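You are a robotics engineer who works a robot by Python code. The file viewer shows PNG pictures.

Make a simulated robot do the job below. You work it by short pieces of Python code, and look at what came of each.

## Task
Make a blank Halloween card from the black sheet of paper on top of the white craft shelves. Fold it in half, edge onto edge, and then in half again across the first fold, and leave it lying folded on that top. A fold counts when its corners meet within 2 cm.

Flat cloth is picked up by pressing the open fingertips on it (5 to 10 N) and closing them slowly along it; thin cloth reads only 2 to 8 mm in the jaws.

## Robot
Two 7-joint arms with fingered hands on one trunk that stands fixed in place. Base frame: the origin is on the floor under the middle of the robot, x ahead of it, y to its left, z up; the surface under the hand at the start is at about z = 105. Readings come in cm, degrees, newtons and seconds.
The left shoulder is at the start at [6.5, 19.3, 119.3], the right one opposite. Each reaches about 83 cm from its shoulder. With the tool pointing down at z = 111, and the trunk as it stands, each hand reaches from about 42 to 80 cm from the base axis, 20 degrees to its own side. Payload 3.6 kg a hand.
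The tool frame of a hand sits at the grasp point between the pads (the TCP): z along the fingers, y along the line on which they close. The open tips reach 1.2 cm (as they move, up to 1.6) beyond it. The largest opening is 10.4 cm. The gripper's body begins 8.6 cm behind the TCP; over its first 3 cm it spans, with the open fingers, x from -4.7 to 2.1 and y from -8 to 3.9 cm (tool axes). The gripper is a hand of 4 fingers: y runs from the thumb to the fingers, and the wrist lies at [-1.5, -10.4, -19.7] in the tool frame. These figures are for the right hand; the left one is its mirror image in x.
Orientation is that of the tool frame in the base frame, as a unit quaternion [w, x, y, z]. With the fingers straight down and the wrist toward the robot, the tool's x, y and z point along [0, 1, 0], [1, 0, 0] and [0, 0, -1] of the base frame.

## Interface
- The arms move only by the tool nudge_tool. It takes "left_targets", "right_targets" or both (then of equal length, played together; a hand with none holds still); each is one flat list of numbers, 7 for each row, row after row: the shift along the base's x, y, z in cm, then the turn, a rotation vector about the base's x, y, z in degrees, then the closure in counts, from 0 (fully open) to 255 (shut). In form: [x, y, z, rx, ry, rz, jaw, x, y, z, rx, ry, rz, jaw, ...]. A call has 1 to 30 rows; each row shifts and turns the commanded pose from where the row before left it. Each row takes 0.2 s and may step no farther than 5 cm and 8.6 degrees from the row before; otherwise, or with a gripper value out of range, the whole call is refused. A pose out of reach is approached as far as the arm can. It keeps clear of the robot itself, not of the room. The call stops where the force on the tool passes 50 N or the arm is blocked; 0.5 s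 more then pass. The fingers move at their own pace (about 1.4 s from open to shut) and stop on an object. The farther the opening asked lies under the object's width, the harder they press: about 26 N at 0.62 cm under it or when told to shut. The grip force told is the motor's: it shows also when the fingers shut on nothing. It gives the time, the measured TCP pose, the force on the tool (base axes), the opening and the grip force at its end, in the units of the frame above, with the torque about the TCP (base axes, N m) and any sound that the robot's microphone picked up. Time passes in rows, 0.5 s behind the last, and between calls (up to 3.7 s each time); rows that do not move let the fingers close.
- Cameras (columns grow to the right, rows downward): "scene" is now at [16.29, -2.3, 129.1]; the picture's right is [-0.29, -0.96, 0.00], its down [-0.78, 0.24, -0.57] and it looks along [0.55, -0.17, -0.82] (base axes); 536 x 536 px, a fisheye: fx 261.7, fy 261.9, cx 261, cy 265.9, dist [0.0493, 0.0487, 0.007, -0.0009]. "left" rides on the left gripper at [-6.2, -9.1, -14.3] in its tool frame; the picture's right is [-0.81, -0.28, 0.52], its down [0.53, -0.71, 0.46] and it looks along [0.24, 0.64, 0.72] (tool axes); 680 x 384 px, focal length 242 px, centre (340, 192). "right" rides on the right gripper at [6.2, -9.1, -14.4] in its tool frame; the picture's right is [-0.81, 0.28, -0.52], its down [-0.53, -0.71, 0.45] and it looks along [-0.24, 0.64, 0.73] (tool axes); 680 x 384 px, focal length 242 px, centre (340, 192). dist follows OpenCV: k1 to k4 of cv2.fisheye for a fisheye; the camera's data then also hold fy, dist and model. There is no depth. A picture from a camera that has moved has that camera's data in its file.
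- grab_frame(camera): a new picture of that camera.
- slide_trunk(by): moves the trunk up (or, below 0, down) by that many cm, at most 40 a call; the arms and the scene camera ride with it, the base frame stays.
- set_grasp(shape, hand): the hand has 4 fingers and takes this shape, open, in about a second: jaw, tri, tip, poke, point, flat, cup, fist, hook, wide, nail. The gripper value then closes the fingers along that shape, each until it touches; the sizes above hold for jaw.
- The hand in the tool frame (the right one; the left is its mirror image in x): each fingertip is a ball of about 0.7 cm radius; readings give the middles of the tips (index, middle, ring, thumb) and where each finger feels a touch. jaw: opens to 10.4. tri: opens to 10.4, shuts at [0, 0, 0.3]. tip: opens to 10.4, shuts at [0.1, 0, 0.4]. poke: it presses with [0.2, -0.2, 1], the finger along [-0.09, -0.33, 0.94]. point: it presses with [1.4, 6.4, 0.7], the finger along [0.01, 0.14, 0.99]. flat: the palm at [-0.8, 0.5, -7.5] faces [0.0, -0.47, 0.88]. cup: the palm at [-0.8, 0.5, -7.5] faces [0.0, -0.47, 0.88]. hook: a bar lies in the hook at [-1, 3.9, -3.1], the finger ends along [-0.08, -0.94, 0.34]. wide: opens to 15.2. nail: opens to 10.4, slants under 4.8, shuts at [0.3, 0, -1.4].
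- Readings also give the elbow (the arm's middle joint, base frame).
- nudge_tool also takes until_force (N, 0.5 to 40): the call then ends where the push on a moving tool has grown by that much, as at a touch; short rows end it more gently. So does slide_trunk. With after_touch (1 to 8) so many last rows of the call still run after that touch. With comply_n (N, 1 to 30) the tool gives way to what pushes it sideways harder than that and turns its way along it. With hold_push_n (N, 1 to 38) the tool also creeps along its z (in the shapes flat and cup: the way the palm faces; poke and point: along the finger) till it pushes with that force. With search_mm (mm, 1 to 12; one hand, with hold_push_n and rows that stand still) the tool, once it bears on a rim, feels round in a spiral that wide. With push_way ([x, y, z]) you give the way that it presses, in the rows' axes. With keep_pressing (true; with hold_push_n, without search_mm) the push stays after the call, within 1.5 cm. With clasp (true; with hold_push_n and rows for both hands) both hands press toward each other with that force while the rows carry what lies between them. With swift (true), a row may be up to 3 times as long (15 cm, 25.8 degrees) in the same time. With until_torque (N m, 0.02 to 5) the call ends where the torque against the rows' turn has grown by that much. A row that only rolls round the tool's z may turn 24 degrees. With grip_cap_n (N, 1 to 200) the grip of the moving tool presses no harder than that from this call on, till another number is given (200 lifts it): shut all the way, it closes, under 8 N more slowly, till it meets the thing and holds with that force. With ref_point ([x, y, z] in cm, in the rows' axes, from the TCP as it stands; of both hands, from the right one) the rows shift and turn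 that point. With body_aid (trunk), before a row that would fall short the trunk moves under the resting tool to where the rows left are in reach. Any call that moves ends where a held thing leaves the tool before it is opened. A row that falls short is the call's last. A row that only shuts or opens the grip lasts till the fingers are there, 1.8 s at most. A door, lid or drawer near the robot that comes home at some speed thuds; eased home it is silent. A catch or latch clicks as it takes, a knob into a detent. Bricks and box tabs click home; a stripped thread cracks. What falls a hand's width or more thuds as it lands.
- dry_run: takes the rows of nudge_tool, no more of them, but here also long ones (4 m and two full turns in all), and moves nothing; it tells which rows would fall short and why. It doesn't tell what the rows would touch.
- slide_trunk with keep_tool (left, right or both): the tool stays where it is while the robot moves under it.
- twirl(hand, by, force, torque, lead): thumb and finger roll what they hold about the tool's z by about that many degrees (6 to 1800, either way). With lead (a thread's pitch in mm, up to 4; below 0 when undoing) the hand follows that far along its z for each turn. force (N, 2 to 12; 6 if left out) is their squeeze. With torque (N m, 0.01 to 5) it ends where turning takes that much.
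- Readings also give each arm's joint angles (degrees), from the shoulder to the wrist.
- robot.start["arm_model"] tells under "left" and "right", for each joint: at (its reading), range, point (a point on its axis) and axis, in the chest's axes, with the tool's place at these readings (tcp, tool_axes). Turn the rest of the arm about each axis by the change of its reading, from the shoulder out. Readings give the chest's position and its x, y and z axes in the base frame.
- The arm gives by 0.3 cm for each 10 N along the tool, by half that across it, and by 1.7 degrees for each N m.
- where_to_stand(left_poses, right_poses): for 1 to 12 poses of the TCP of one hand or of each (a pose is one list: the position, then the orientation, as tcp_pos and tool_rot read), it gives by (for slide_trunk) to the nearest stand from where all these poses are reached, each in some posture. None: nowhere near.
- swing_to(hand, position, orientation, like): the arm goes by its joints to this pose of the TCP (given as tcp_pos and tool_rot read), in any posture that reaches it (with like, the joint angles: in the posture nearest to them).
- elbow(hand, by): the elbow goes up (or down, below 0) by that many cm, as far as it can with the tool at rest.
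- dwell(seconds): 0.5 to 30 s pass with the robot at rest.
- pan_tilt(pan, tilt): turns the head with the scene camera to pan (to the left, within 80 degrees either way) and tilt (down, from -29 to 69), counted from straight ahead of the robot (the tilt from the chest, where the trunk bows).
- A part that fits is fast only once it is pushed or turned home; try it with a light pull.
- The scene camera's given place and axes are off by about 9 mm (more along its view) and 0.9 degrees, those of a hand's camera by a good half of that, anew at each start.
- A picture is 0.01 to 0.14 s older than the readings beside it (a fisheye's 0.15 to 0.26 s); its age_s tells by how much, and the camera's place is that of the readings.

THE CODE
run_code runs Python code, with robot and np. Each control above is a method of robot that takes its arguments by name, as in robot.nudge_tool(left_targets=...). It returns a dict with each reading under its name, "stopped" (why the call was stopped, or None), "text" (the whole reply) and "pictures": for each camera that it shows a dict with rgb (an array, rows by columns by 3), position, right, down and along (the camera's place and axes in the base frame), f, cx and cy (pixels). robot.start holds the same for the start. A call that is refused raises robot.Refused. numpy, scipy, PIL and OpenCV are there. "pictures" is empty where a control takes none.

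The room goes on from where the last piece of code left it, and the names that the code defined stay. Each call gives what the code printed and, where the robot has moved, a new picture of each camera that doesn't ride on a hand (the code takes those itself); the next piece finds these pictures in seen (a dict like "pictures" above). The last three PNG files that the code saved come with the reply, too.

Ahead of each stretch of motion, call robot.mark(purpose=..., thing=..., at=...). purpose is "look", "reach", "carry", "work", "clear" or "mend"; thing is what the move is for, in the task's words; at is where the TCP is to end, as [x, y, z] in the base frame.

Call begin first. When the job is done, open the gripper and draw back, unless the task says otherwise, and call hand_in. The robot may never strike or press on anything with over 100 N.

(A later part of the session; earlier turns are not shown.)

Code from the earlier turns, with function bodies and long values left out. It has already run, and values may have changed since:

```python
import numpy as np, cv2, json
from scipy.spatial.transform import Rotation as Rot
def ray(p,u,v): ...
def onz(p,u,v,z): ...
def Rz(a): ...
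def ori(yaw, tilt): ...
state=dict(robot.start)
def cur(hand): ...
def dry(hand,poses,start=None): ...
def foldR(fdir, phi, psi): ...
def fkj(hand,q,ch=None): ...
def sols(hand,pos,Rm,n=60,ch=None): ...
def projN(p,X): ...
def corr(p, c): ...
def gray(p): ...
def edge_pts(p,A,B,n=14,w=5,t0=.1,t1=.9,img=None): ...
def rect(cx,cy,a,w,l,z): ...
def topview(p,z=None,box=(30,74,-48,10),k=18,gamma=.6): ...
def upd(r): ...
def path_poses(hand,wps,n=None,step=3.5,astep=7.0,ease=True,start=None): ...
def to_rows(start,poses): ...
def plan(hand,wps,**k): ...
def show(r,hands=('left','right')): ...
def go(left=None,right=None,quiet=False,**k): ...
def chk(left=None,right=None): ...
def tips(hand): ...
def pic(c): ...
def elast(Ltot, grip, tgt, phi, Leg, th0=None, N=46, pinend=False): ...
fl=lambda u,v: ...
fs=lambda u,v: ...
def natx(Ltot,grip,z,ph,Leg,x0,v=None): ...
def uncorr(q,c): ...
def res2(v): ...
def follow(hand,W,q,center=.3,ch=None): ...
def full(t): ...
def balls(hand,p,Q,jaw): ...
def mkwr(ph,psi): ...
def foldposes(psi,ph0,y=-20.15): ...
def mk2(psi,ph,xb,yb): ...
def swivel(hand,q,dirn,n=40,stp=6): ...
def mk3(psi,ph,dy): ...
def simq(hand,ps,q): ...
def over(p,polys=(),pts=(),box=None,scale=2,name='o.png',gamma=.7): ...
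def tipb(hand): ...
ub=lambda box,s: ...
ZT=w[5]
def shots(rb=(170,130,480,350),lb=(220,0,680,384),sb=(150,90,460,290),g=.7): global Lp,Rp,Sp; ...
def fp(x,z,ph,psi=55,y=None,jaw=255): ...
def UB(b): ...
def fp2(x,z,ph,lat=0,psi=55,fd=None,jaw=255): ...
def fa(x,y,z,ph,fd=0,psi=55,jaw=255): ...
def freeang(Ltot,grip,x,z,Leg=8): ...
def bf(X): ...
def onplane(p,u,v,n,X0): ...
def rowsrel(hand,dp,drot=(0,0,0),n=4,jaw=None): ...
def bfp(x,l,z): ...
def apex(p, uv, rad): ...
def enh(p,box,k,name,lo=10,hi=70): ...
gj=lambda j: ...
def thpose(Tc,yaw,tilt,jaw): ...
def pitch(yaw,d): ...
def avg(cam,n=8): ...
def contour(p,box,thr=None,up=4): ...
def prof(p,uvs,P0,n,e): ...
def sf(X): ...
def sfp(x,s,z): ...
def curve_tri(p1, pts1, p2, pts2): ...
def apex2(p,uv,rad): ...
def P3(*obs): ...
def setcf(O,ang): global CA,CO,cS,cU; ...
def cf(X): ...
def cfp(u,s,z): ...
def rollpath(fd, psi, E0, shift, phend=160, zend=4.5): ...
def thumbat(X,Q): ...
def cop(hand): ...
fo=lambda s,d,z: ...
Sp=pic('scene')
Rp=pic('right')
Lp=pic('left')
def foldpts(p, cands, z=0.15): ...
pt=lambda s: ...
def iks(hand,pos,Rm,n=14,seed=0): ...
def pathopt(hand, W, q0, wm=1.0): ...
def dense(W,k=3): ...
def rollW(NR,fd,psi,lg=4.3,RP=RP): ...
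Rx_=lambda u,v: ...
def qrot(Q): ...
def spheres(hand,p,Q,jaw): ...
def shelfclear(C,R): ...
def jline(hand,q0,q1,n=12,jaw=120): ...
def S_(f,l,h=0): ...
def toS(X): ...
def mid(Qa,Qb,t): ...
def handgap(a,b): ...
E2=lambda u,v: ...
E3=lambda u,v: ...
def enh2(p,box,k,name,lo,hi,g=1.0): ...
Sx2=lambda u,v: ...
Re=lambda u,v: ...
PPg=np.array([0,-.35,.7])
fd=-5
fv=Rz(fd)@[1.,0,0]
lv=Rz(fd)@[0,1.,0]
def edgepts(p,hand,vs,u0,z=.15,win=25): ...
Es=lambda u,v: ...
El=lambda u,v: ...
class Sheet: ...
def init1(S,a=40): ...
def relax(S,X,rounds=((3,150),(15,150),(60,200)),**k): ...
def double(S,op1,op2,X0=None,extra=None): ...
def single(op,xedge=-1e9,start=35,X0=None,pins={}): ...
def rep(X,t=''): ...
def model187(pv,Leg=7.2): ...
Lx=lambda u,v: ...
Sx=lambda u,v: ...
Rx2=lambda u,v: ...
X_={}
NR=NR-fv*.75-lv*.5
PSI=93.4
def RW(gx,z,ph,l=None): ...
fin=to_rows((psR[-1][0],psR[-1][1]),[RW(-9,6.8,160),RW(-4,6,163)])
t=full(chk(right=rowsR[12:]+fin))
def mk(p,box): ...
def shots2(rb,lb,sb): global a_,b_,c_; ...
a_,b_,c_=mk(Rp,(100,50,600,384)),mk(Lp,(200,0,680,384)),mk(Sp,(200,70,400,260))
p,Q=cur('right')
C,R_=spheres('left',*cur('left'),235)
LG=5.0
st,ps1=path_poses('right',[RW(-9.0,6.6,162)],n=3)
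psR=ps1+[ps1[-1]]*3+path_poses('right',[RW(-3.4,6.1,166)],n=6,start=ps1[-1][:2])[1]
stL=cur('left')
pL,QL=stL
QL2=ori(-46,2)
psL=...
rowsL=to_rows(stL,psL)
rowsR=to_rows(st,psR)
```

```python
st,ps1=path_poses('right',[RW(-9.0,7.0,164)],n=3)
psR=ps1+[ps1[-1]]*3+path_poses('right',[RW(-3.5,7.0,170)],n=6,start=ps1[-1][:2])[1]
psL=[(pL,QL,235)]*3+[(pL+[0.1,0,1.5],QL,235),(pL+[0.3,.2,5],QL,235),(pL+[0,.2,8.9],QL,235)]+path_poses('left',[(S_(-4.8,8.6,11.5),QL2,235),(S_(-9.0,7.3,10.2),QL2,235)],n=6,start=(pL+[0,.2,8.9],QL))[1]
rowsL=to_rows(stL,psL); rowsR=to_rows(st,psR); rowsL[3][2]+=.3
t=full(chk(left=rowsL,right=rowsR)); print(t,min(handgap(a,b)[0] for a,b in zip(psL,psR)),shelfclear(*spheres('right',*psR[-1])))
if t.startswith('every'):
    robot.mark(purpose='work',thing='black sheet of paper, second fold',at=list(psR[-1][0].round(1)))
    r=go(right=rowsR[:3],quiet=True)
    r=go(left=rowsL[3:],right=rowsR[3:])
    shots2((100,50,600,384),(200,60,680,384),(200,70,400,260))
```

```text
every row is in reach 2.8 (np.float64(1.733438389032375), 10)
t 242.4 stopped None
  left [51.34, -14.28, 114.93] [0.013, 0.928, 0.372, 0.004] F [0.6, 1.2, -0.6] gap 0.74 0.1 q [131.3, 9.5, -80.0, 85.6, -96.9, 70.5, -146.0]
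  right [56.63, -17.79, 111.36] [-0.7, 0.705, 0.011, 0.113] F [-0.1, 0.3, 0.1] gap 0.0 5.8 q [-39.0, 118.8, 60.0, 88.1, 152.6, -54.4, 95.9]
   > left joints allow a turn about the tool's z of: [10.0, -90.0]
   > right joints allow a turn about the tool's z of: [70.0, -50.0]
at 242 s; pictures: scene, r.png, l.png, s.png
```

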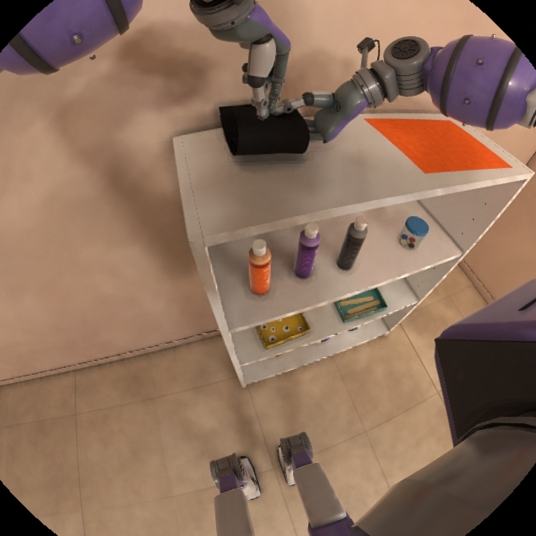

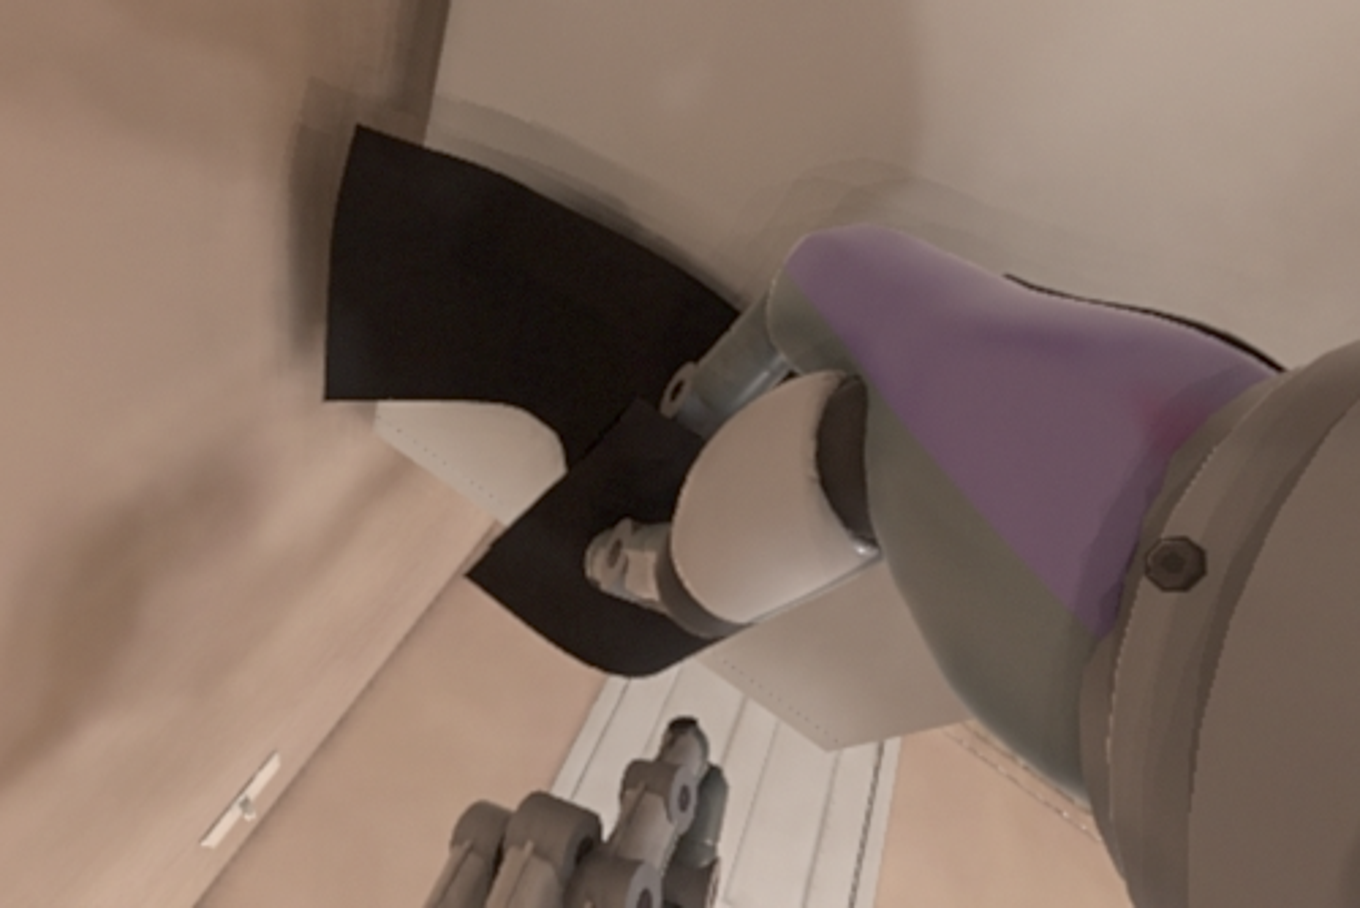

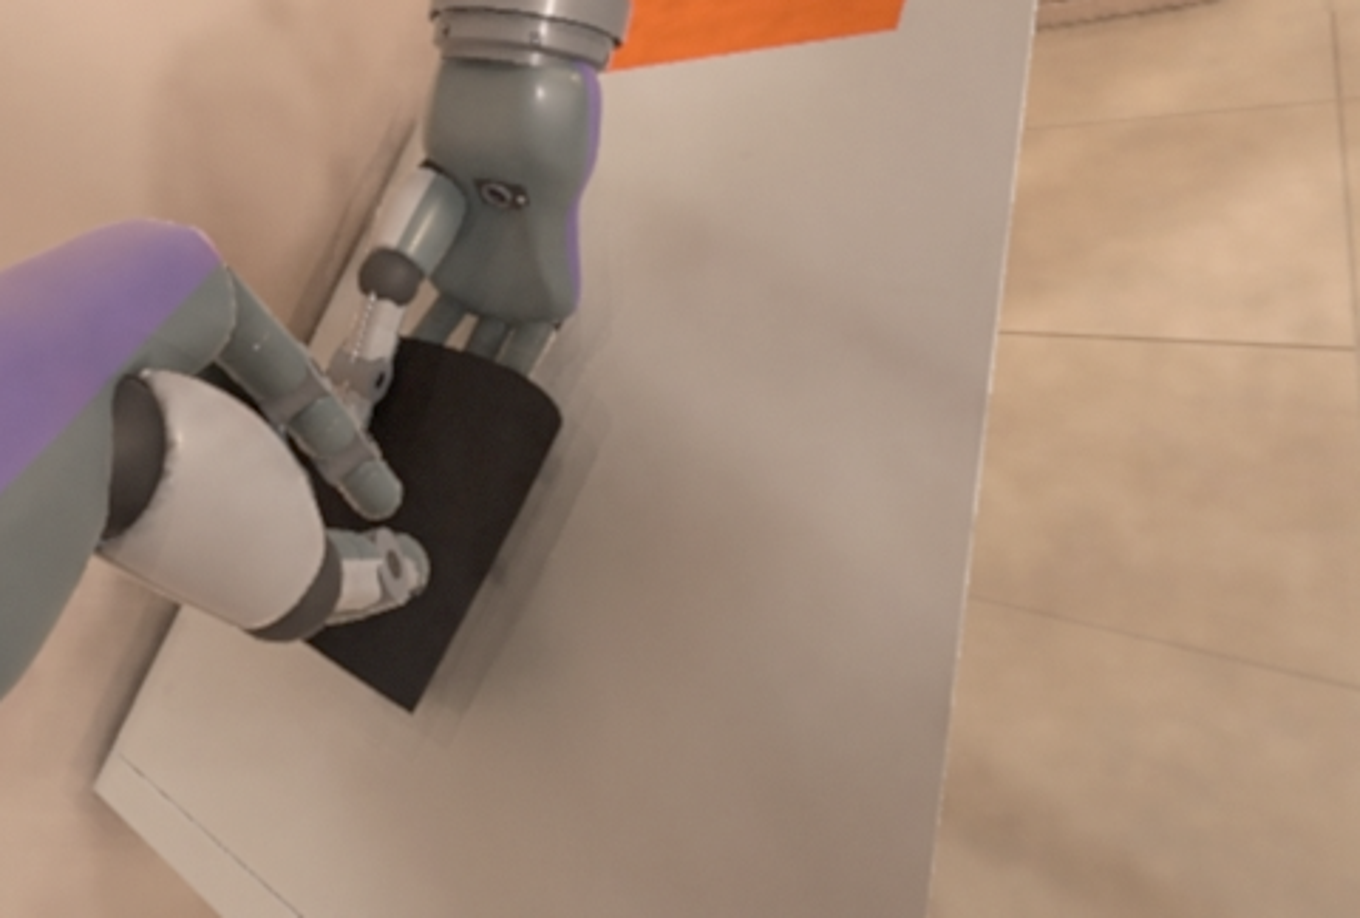

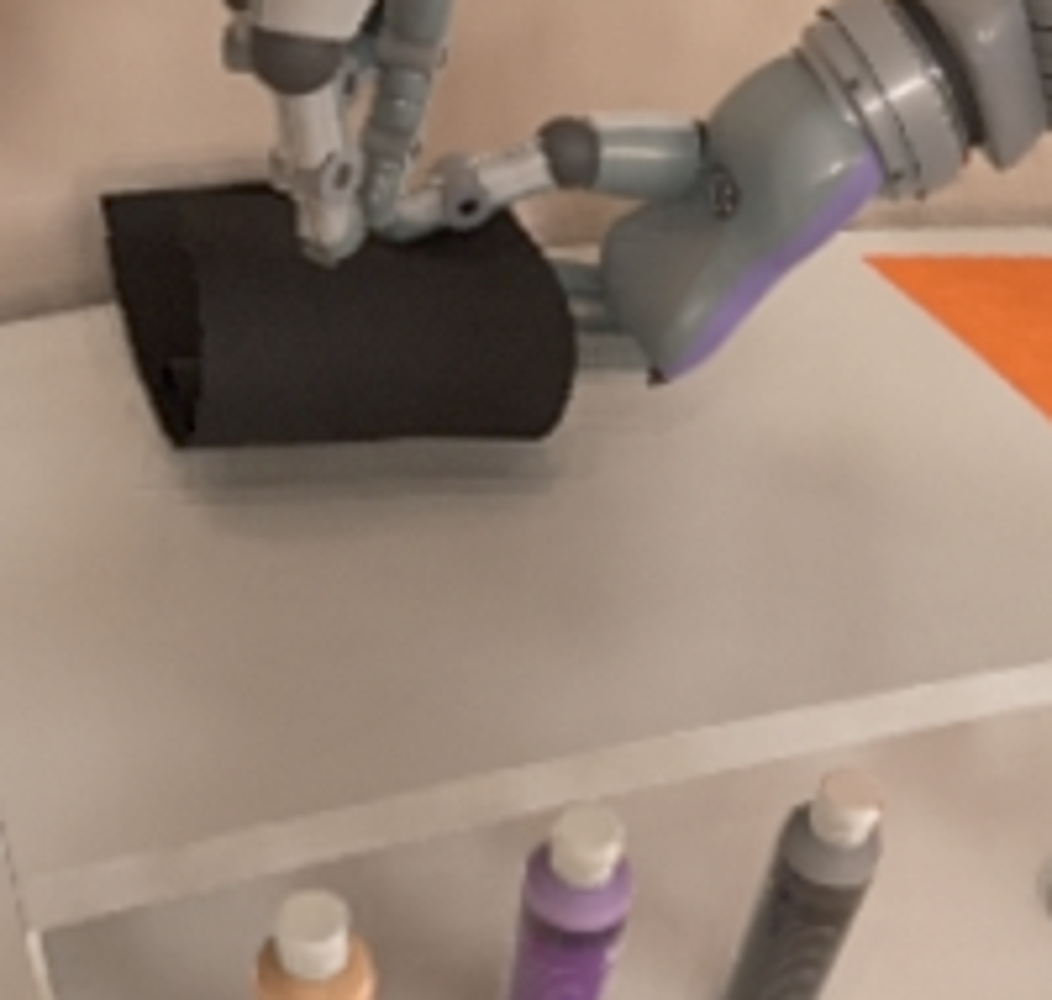

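```python
X,e=P3(a_(325,402),c_(100,197)); print('FR',X,e,toS(X))
o,d=ray(*a_(357,124)); print('NR on x=70.3',o+d*(70.3-o[0])/d[0],'on l=0',toS(o+d*((NR-o)@lv)/(d@lv)))
print('apex L',toS(P3(b_(413,713),c_(180,447))[0]),'apex R',toS(P3(b_(562,420),c_(572,370))[0]))
ql=state['left_joint angles']
def idxat(X,Q,g=5.8): return np.array(X)-Q@np.array([0,g,.25])
for X0 in ((54,-13.5),(56,-13.5),(58,-13.5),(56,-10)):
  for yaw in (-10,-25):
    for t in (-35,-25):
        Q=ori(yaw,t); P=idxat([X0[0],X0[1],ZT+1.0],Q)
        o=pathopt('left',dense([cur('left'),(P,Q)],5),ql)[-1]
        print(X0,yaw,t,o[0].round(0),'e %.1f m %.0f'%(o[1],o[2]),full(dry('left',[(P,Q)]))[:90])
```

```text
FR [ 67.74 -10.   110.01] [0.22, 0.22] [ 7.12 13.1   5.24]
NR on x=70.3 [ 70.3  -19.   106.68] on l=0 [7.44 0.   6.15]
apex L [-7.63 12.3   2.3 ] apex R [-9.84  1.27  4.83]
(54, -13.5) -10 -35 [ 135.   -9.  -96.   51.  -72.   94. -131.] e 0.0 m 14 every row is in reach
(54, -13.5) -10 -25 [ 135.   -2.  -93.   69.  -82.   87. -119.] e 0.0 m 21 every row is in reach
(54, -13.5) -25 -35 [ 134.   -9.  -94.   49.  -74.   94. -147.] e 0.0 m 14 every row is in reach
(54, -13.5) -25 -25 [ 133.    0.  -91.   70.  -83.   86. -135.] e 0.0 m 23 every row is in reach
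(56, -13.5) -10 -35 [ 134.  -13.  -96.   40.  -73.   95. -137.] e 0.0 m 10 every row is in reach
(56, -13.5) -10 -25 [ 134.   -4.  -93.   63.  -83.   88. -123.] e 0.0 m 19 every row is in reach
(56, -13.5) -25 -35 [ 133.  -13.  -93.   39.  -76.   96. -153.] e 0.0 m 10 every row is in reach
(56, -13.5) -25 -25 [ 132.   -2.  -91.   63.  -83.   87. -140.] e 0.0 m 21 every row is in reach
(58, -13.5) -10 -35 [ 132.  -19.  -94.   24.  -77.   98. -146.] e 0.1 m 4 every row is in reach
(58, -13.5) -10 -25 [ 133.   -6.  -93.   55.  -83.   88. -128.] e 0.0 m 17 every row is in reach
(58, -13.5) -25 -35 [ 131.  -20.  -92.   21.  -79.   98. -163.] e 0.1 m 3 every row is in reach
(58, -13.5) -25 -25 [ 132.   -4.  -91.   56.  -84.   87. -145.] e 0.0 m 19 every row is in reach
(56, -10) -10 -35 [ 135.   -4.  -97.   52.  -72.   94. -134.] e 0.0 m 19 every row is in reach
(56, -10) -10 -25 [ 134.    3.  -93.   71.  -83.   87. -123.] e 0.0 m 26 every row is in reach
(56, -10) -25 -35 [ 133.   -5.  -94.   50.  -74.   95. -150.] e 0.0 m 18 every row is in reach
(56, -10) -25 -25 [ 133.    5.  -91.   70.  -83.   86. -139.] e 0.0 m 28 every row is in reach
at 242 s; pictures: scene
```

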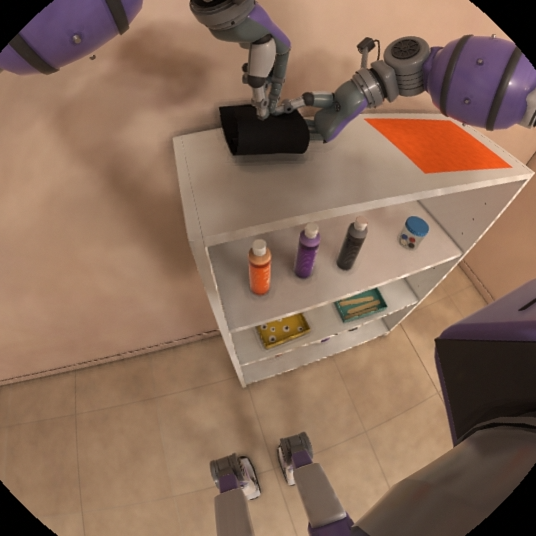

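```python
st,psR=path_poses('right',[RW(-15.5,6.8,168)],n=7)
psR=[(st[0],st[1],255)]*2+psR+[psR[-1]]
QH=ori(-14,-33); PH=idxat(S_(-4.5,8.6,9.5),QH)
stL=cur('left'); st_,psL=path_poses('left',[(stL[0]+[0,.7,3.5],ori(-42,-3),200),(PH,QH,15)],n=10)
rowsL=to_rows(stL,psL); rowsR=to_rows(st,psR)
for i,x in enumerate(rowsL): x[6]=max(15,225-30*i)
t=full(chk(left=rowsL,right=rowsR)); print(t,PH,[handgap((a[0],a[1],x[6]),b)[0] for a,b,x in zip(psL,psR,rowsL)],np.linalg.norm(np.array(rowsL)[:,3:6],axis=1).round(1))
print([toS(a[0]+a[1]@[0,-gj(x[6]),.3]).tolist() for a,x in zip(psL,rowsL)])
```

```text
every row is in reach [ 51.19 -12.33 117.64] [np.float64(5.0), np.float64(5.5), np.float64(4.5), np.float64(4.0), np.float64(4.4), np.float64(5.6), np.float64(7.3), np.float64(8.7), np.float64(8.7), np.float64(8.6)] [3.  3.9 5.  5.5 5.7 5.7 5.5 5.  4.3 3.4]
[[-9.96, 8.67, 12.04], [-10.53, 9.34, 13.48], [-11.13, 9.83, 13.68], [-11.76, 10.23, 13.97], [-12.39, 10.51, 14.33], [-13.0, 10.67, 14.73], [-13.58, 10.69, 15.15], [-14.1, 10.6, 15.57], [-14.06, 10.34, 15.66], [-14.01, 10.11, 15.69]]
at 242 s; pictures: scene
```

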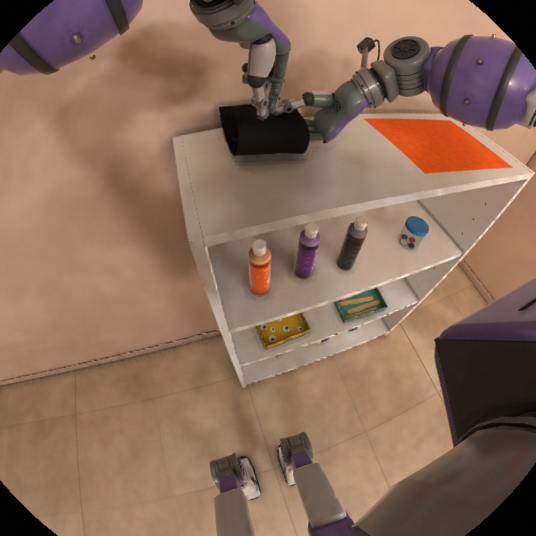

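```python
robot.mark(purpose='mend',thing='black sheet of paper, second fold',at=list(psR[-1][0].round(1)))
r=go(left=rowsL,right=rowsR); print(r['left_fingertips'])
shots2((100,50,600,384),(150,60,680,384),(200,70,400,260))
```

```text
t 244.8 stopped None
  left [50.99, -12.37, 117.78] [-0.225, 0.755, 0.591, -0.174] F [0.3, 0.8, 0.4] gap 9.57 0.1 q [140.0, -18.2, -86.1, 26.5, -78.6, 104.9, -147.0]
  right [44.23, -16.96, 111.36] [-0.7, 0.703, 0.022, 0.125] F [0.0, -0.1, 0.6] gap 0.0 6.1 q [-25.2, 96.8, 53.5, 119.3, 135.8, -49.7, 111.1]
   > left joints allow a turn about the tool's z of: [30.0, 0.0]
   > right joints allow a turn about the tool's z of: [70.0, -50.0]
[[0.05, 5.64, 0.27], [0.93, -0.38, -4.68], [2.52, -0.63, -5.48], [0.01, -5.66, 0.23]]
at 245 s; pictures: scene, r.png, l.png, s.png
```

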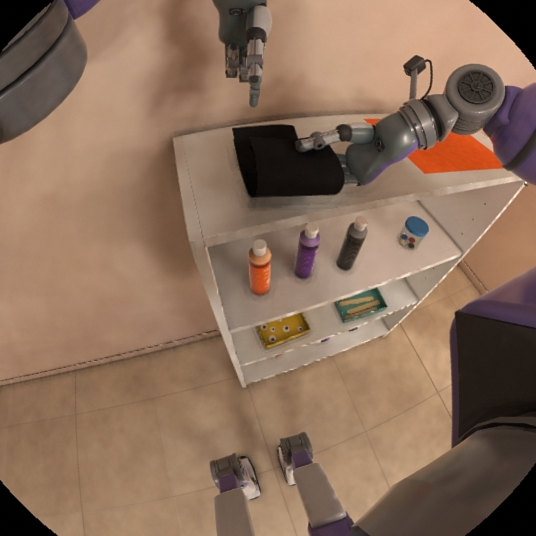

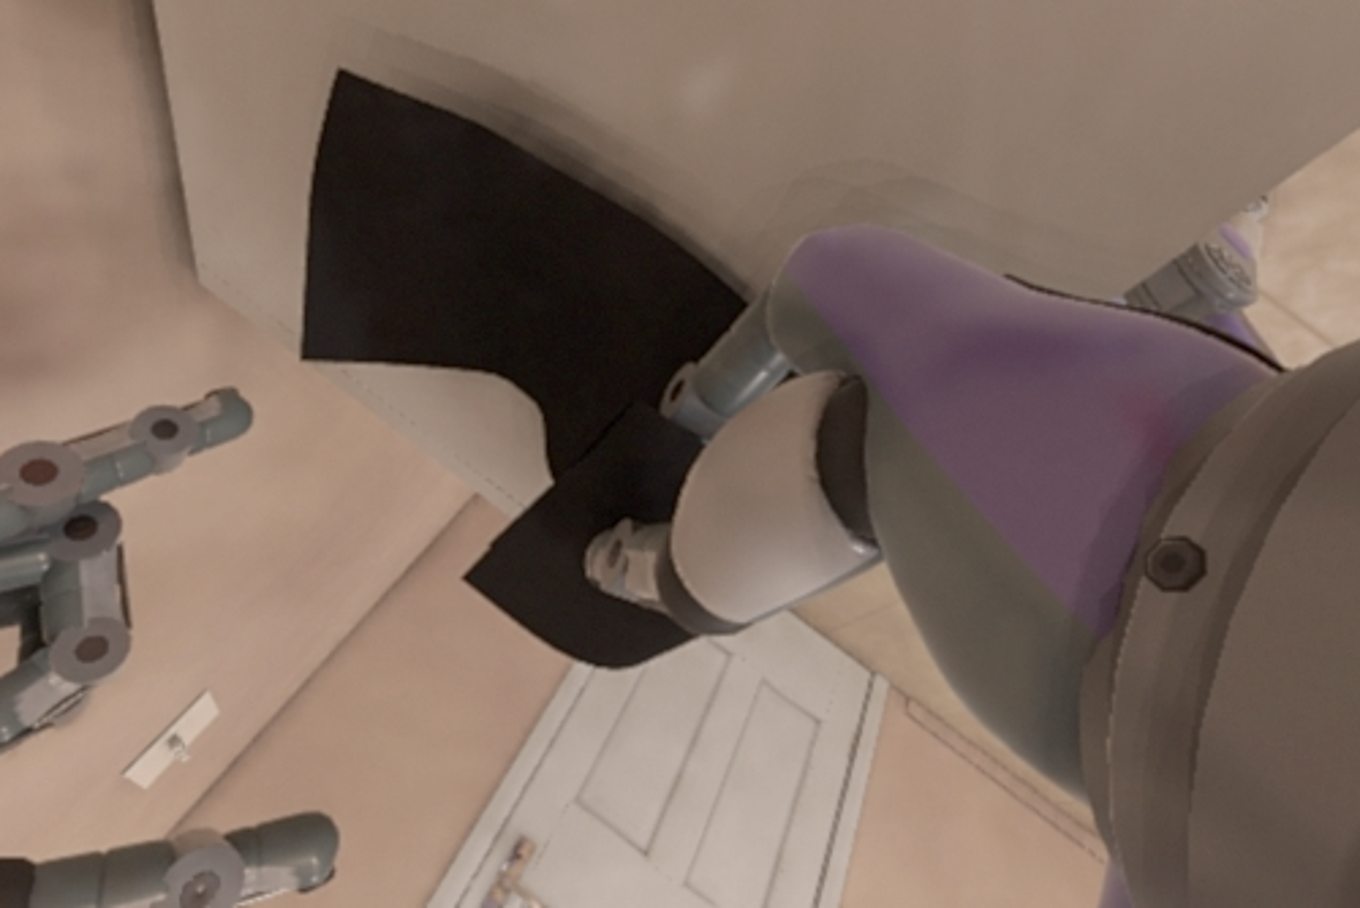

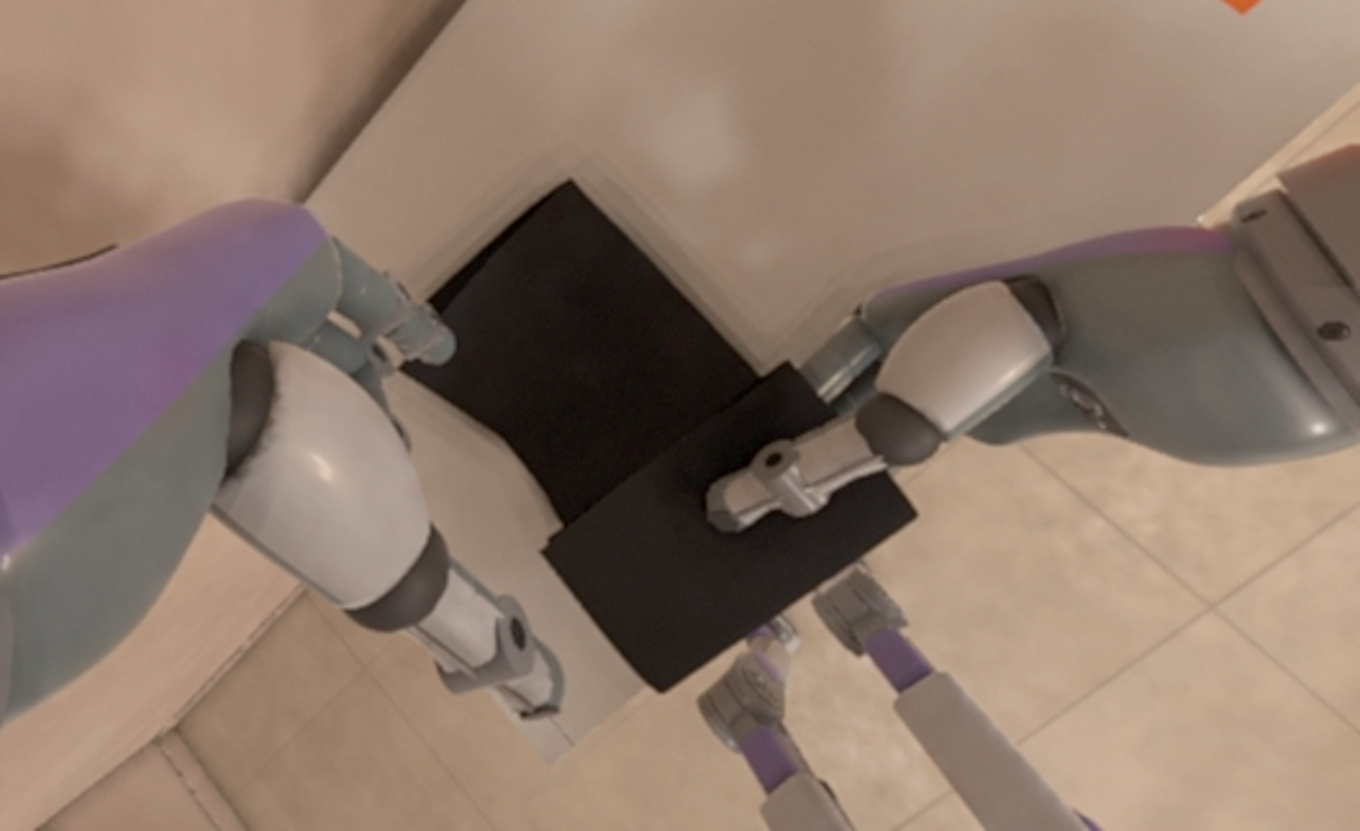

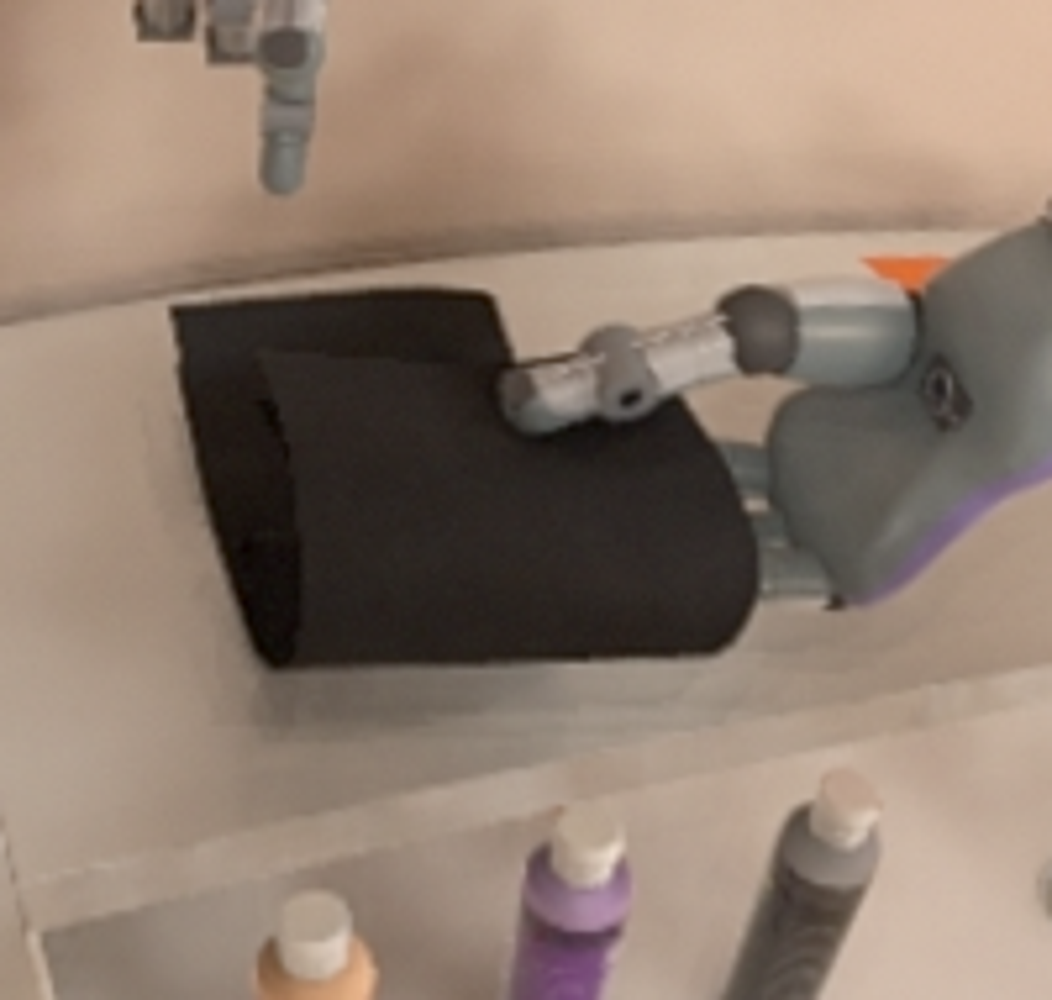

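```python
for nm,o in dict(FRtop=(a_(301,360),b_(399,371),c_(170,307)),NR=(a_(339,67),b_(571,178),c_(492,294)),FL=(a_(463,578),b_(540,551),c_(255,350)),NL=(a_(638,398),b_(786,360)),apL=(b_(660,692),c_(285,668)),apR=(b_(917,514),c_(757,570))).items():
    X,e=P3(*o); X_[nm]=X; print(nm,X,e,toS(X))
for X,e in curve_tri(Lp,[b_(*x)[1:] for x in [(399,371),(450,403),(501,436),(535,480),(563,526)]],Rp,[a_(*x)[1:] for x in [(301,360),(400,365),(497,373),(541,408),(552,482)]]): print('open edge',toS(X),e)
for X,e in curve_tri(Lp,[b_(*x)[1:] for x in [(571,178),(620,228),(680,290),(755,370)]],Rp,[a_(*x)[1:] for x in [(339,67),(470,118),(560,168),(660,230),(750,302)]]): print('crease',toS(X),e)
print('bottom end edge',[toS(onz(*b_(*x),ZT+.3)) for x in [(425,302),(500,238)]])
A5=avg('left',8); enh2(A5,(290,110,530,340),4.5,'le.png',5,70,.8)
B5=avg('scene',10); enh2(B5,(225,115,355,205),9,'se.png',3,60,.7)
```

```text
FRtop [ 56.79 -10.17 110.17] [0.13, 0.07, 0.18] [-3.77 11.97  5.4 ]
NR [ 57.2  -21.19 108.81] [0.09, 0.09, 0.13] [-2.41  1.03  4.04]
FL [ 47.41 -10.39 112.99] [0.11, 0.08, 0.15] [-13.1   10.94   8.22]
NL [ 46.31 -21.24 111.78] [0.03, 0.03] [-13.25   0.04   7.01]
apL [ 39.78  -8.66 108.98] [0.21, 0.21] [-20.86  12.     4.21]
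apR [ 39.17 -20.54 109.74] [0.06, 0.06] [-20.43   0.12   4.97]
open edge [-3.76 11.99  5.52] 0.01
open edge [-6.   11.81  3.4 ] 0.01
open edge [-8.54 11.55  1.28] 0.02
open edge [-11.2   11.81   0.63] 0.02
open edge [-13.43  11.31   3.28] 0.0
crease [-2.39  1.07  4.11] 0.05
crease [-5.11  0.89  2.67] 0.01
crease [-8.79  0.74  1.62] 0.0
crease [-13.54   0.67   0.98] 0.0
bottom end edge [array([-0.66, 10.5 ,  0.3 ]), array([-0.94,  5.37,  0.3 ])]
at 245 s; pictures: le.png, se.png
```

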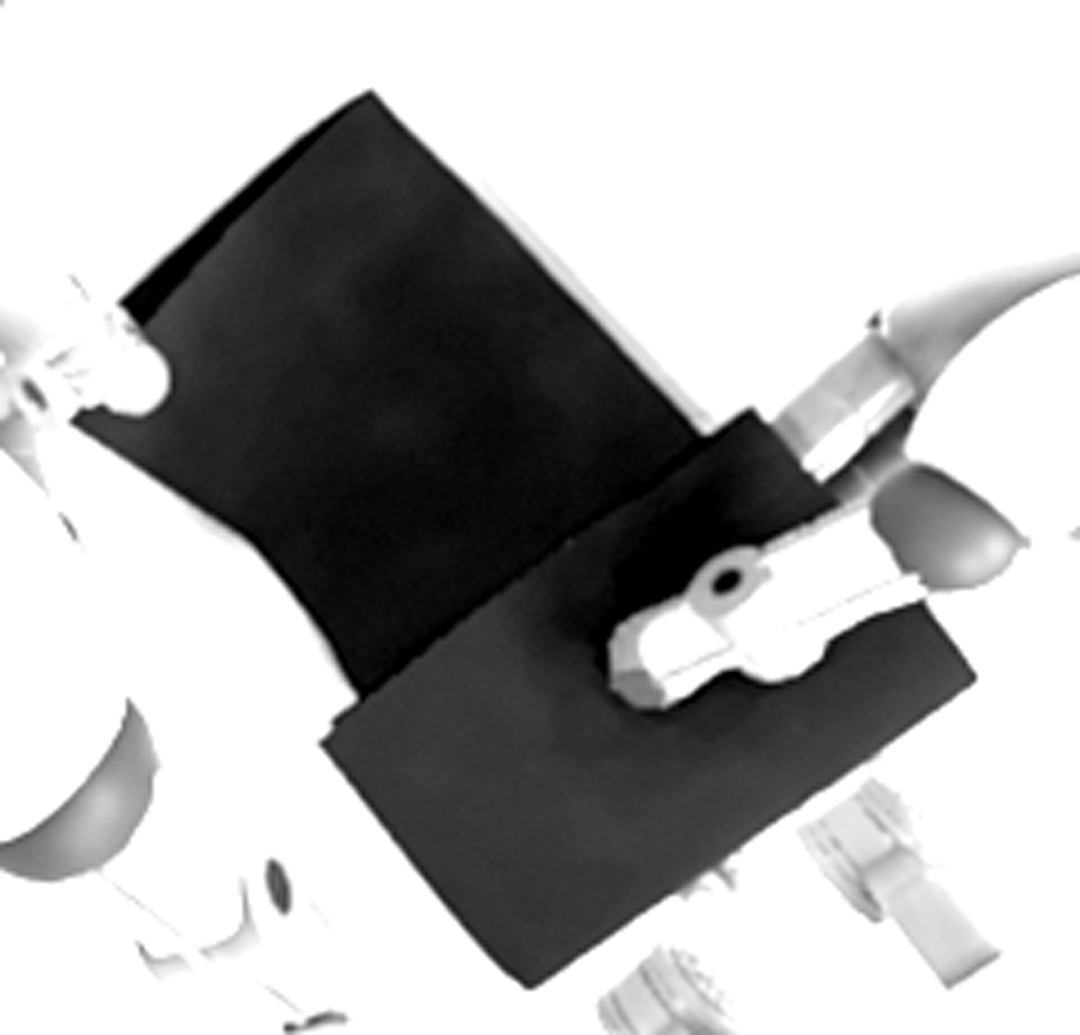

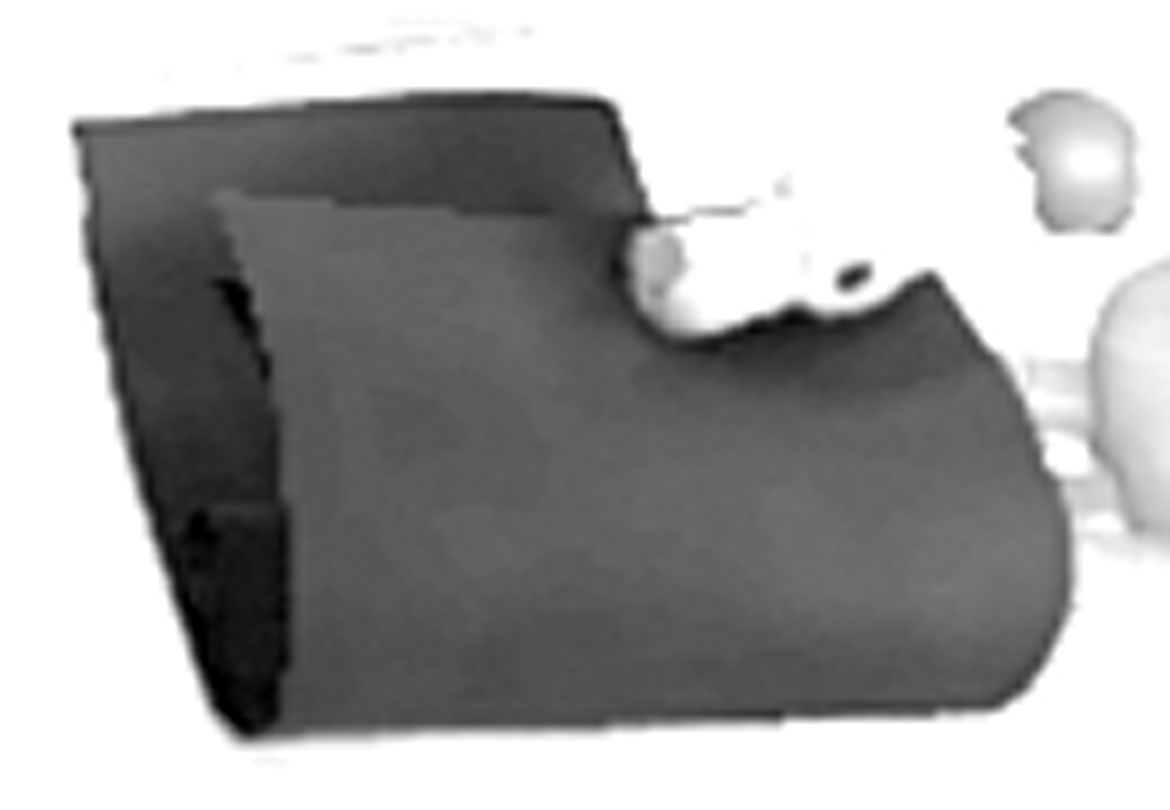

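```python
def RW2(gx,z,ph,pit,l=None,dyaw=0):
    Q=Rz(dyaw)@Rot.from_rotvec(-fv*np.radians(pit)).as_matrix()@foldR(fd,ph,PSI); return (S_(gx,LG if l is None else l,z)-Q@PPg,Q,255)
w=RW2(-15.5,5.7,170,15); print(w[1][:,2],shelfclear(*spheres('right',*w)))
QH=ori(-13,-31); IDX=np.array([.05,5.64,.27])
def LI(f,l,h,Q=None,j=15): Q=QH if Q is None else Q; return (S_(f,l,h)-Q@IDX,Q,j)
stL=cur('left'); psL=path_poses('left',[LI(-4.7,8.5,6.4)],n=4)[1]+[LI(-4.6,8.5,5.2),LI(-4.1,8.5,4.1),LI(-3.6,8.5,3.0),LI(-3.2,8.5,2.0),LI(-3.1,8.5,1.4)]
st,psR=path_poses('right',[w],n=4); psR+=[psR[-1]]*5
rowsL=to_rows(stL,psL); rowsR=to_rows(st,psR)
print(chk(left=rowsL+[[0,0,-1,0,0,0,15]],right=rowsR+[[0,0,0,0,0,0,255]])[:520]); print([handgap(a,b)[0] for a,b in zip(psL,psR)])
print('thumb',[toS(a[0]+a[1]@[0,-5.66,.23]).tolist() for a in psL[3:]])
print([handgap(LI(-5,8.0,1.0),RW2(g,5.7,170,15))[0] for g in (-13,-11,-9,-7)],full(dry('right',[RW2(g,5.7,170,15)[:2] for g in (-15.5,-11,-6)])))
```

```text
[ 0.14  0.96 -0.25] (np.float64(1.874585977133097), 10)
every row is in reach
left fingertips at the last pose, as now bent (base frame): [[57.1, -13.7, 105.1], [54.8, -12.3, 112.5], [55.3, -10.7, 113.3], [47.7, -11.6, 111.0]]
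right fingertips at the last pose, as now bent (base frame): [[45.3, -16.3, 109.8], [43.6, -16.3, 109.5], [41.9, -16.4, 109.7], [44.5, -16.1, 111.1]]
[np.float64(8.2), np.float64(7.5), np.float64(6.8), np.float64(6.3), np.float64(5.5), np.float64(4.9), np.float64(4.6), np.float64(4.4), np.float64(4.3)]
thumb [[-14.28, 9.8, 12.25], [-14.18, 9.8, 11.05], [-13.68, 9.8, 9.95], [-13.18, 9.8, 8.85], [-12.78, 9.8, 7.85], [-12.68, 9.8, 7.25]]
[np.float64(3.3), np.float64(3.9), np.float64(4.2), np.float64(2.5)] every row is in reach
at 245 s; pictures: scene
```

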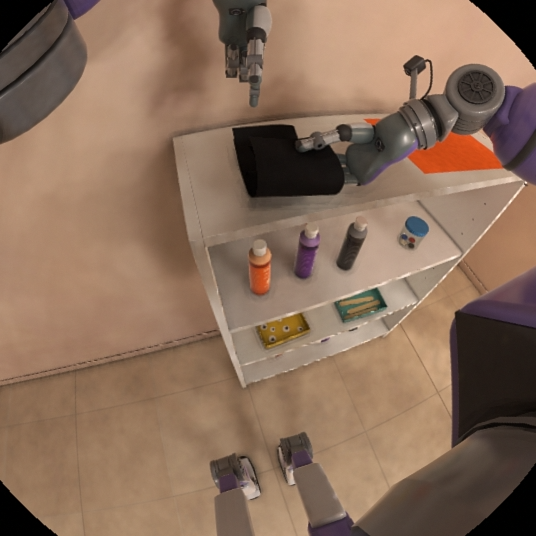

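```python
psL=path_poses('left',[LI(-4.7,8.5,7.3)],n=4)[1]
robot.mark(purpose='reach',thing='far end of the black sheet',at=list(LI(-3.1,8.5,1.0)[0].round(1)))
r=go(left=to_rows(stL,psL),right=rowsR[:4])
shots2((100,50,600,384),(200,60,620,384),(200,70,400,260))
```

```text
t 246.3 stopped None
  left [51.02, -12.47, 115.18] [-0.21, 0.754, 0.6, -0.165] F [-0.7, 0.9, 0.1] gap 9.57 0.2 q [137.0, -12.0, -86.3, 41.3, -80.1, 100.1, -138.2]
  right [44.67, -16.68, 110.2] [-0.606, 0.789, 0.014, 0.103] F [-0.4, 0.0, -0.6] gap 0.0 5.9 q [-24.3, 103.1, 57.5, 119.5, 123.2, -57.9, 126.0]
   > left joints allow a turn about the tool's z of: [30.0, -10.0]
   > right joints allow a turn about the tool's z of: [80.0, -70.0]
at 246 s; pictures: scene, r.png, l.png, s.png
```

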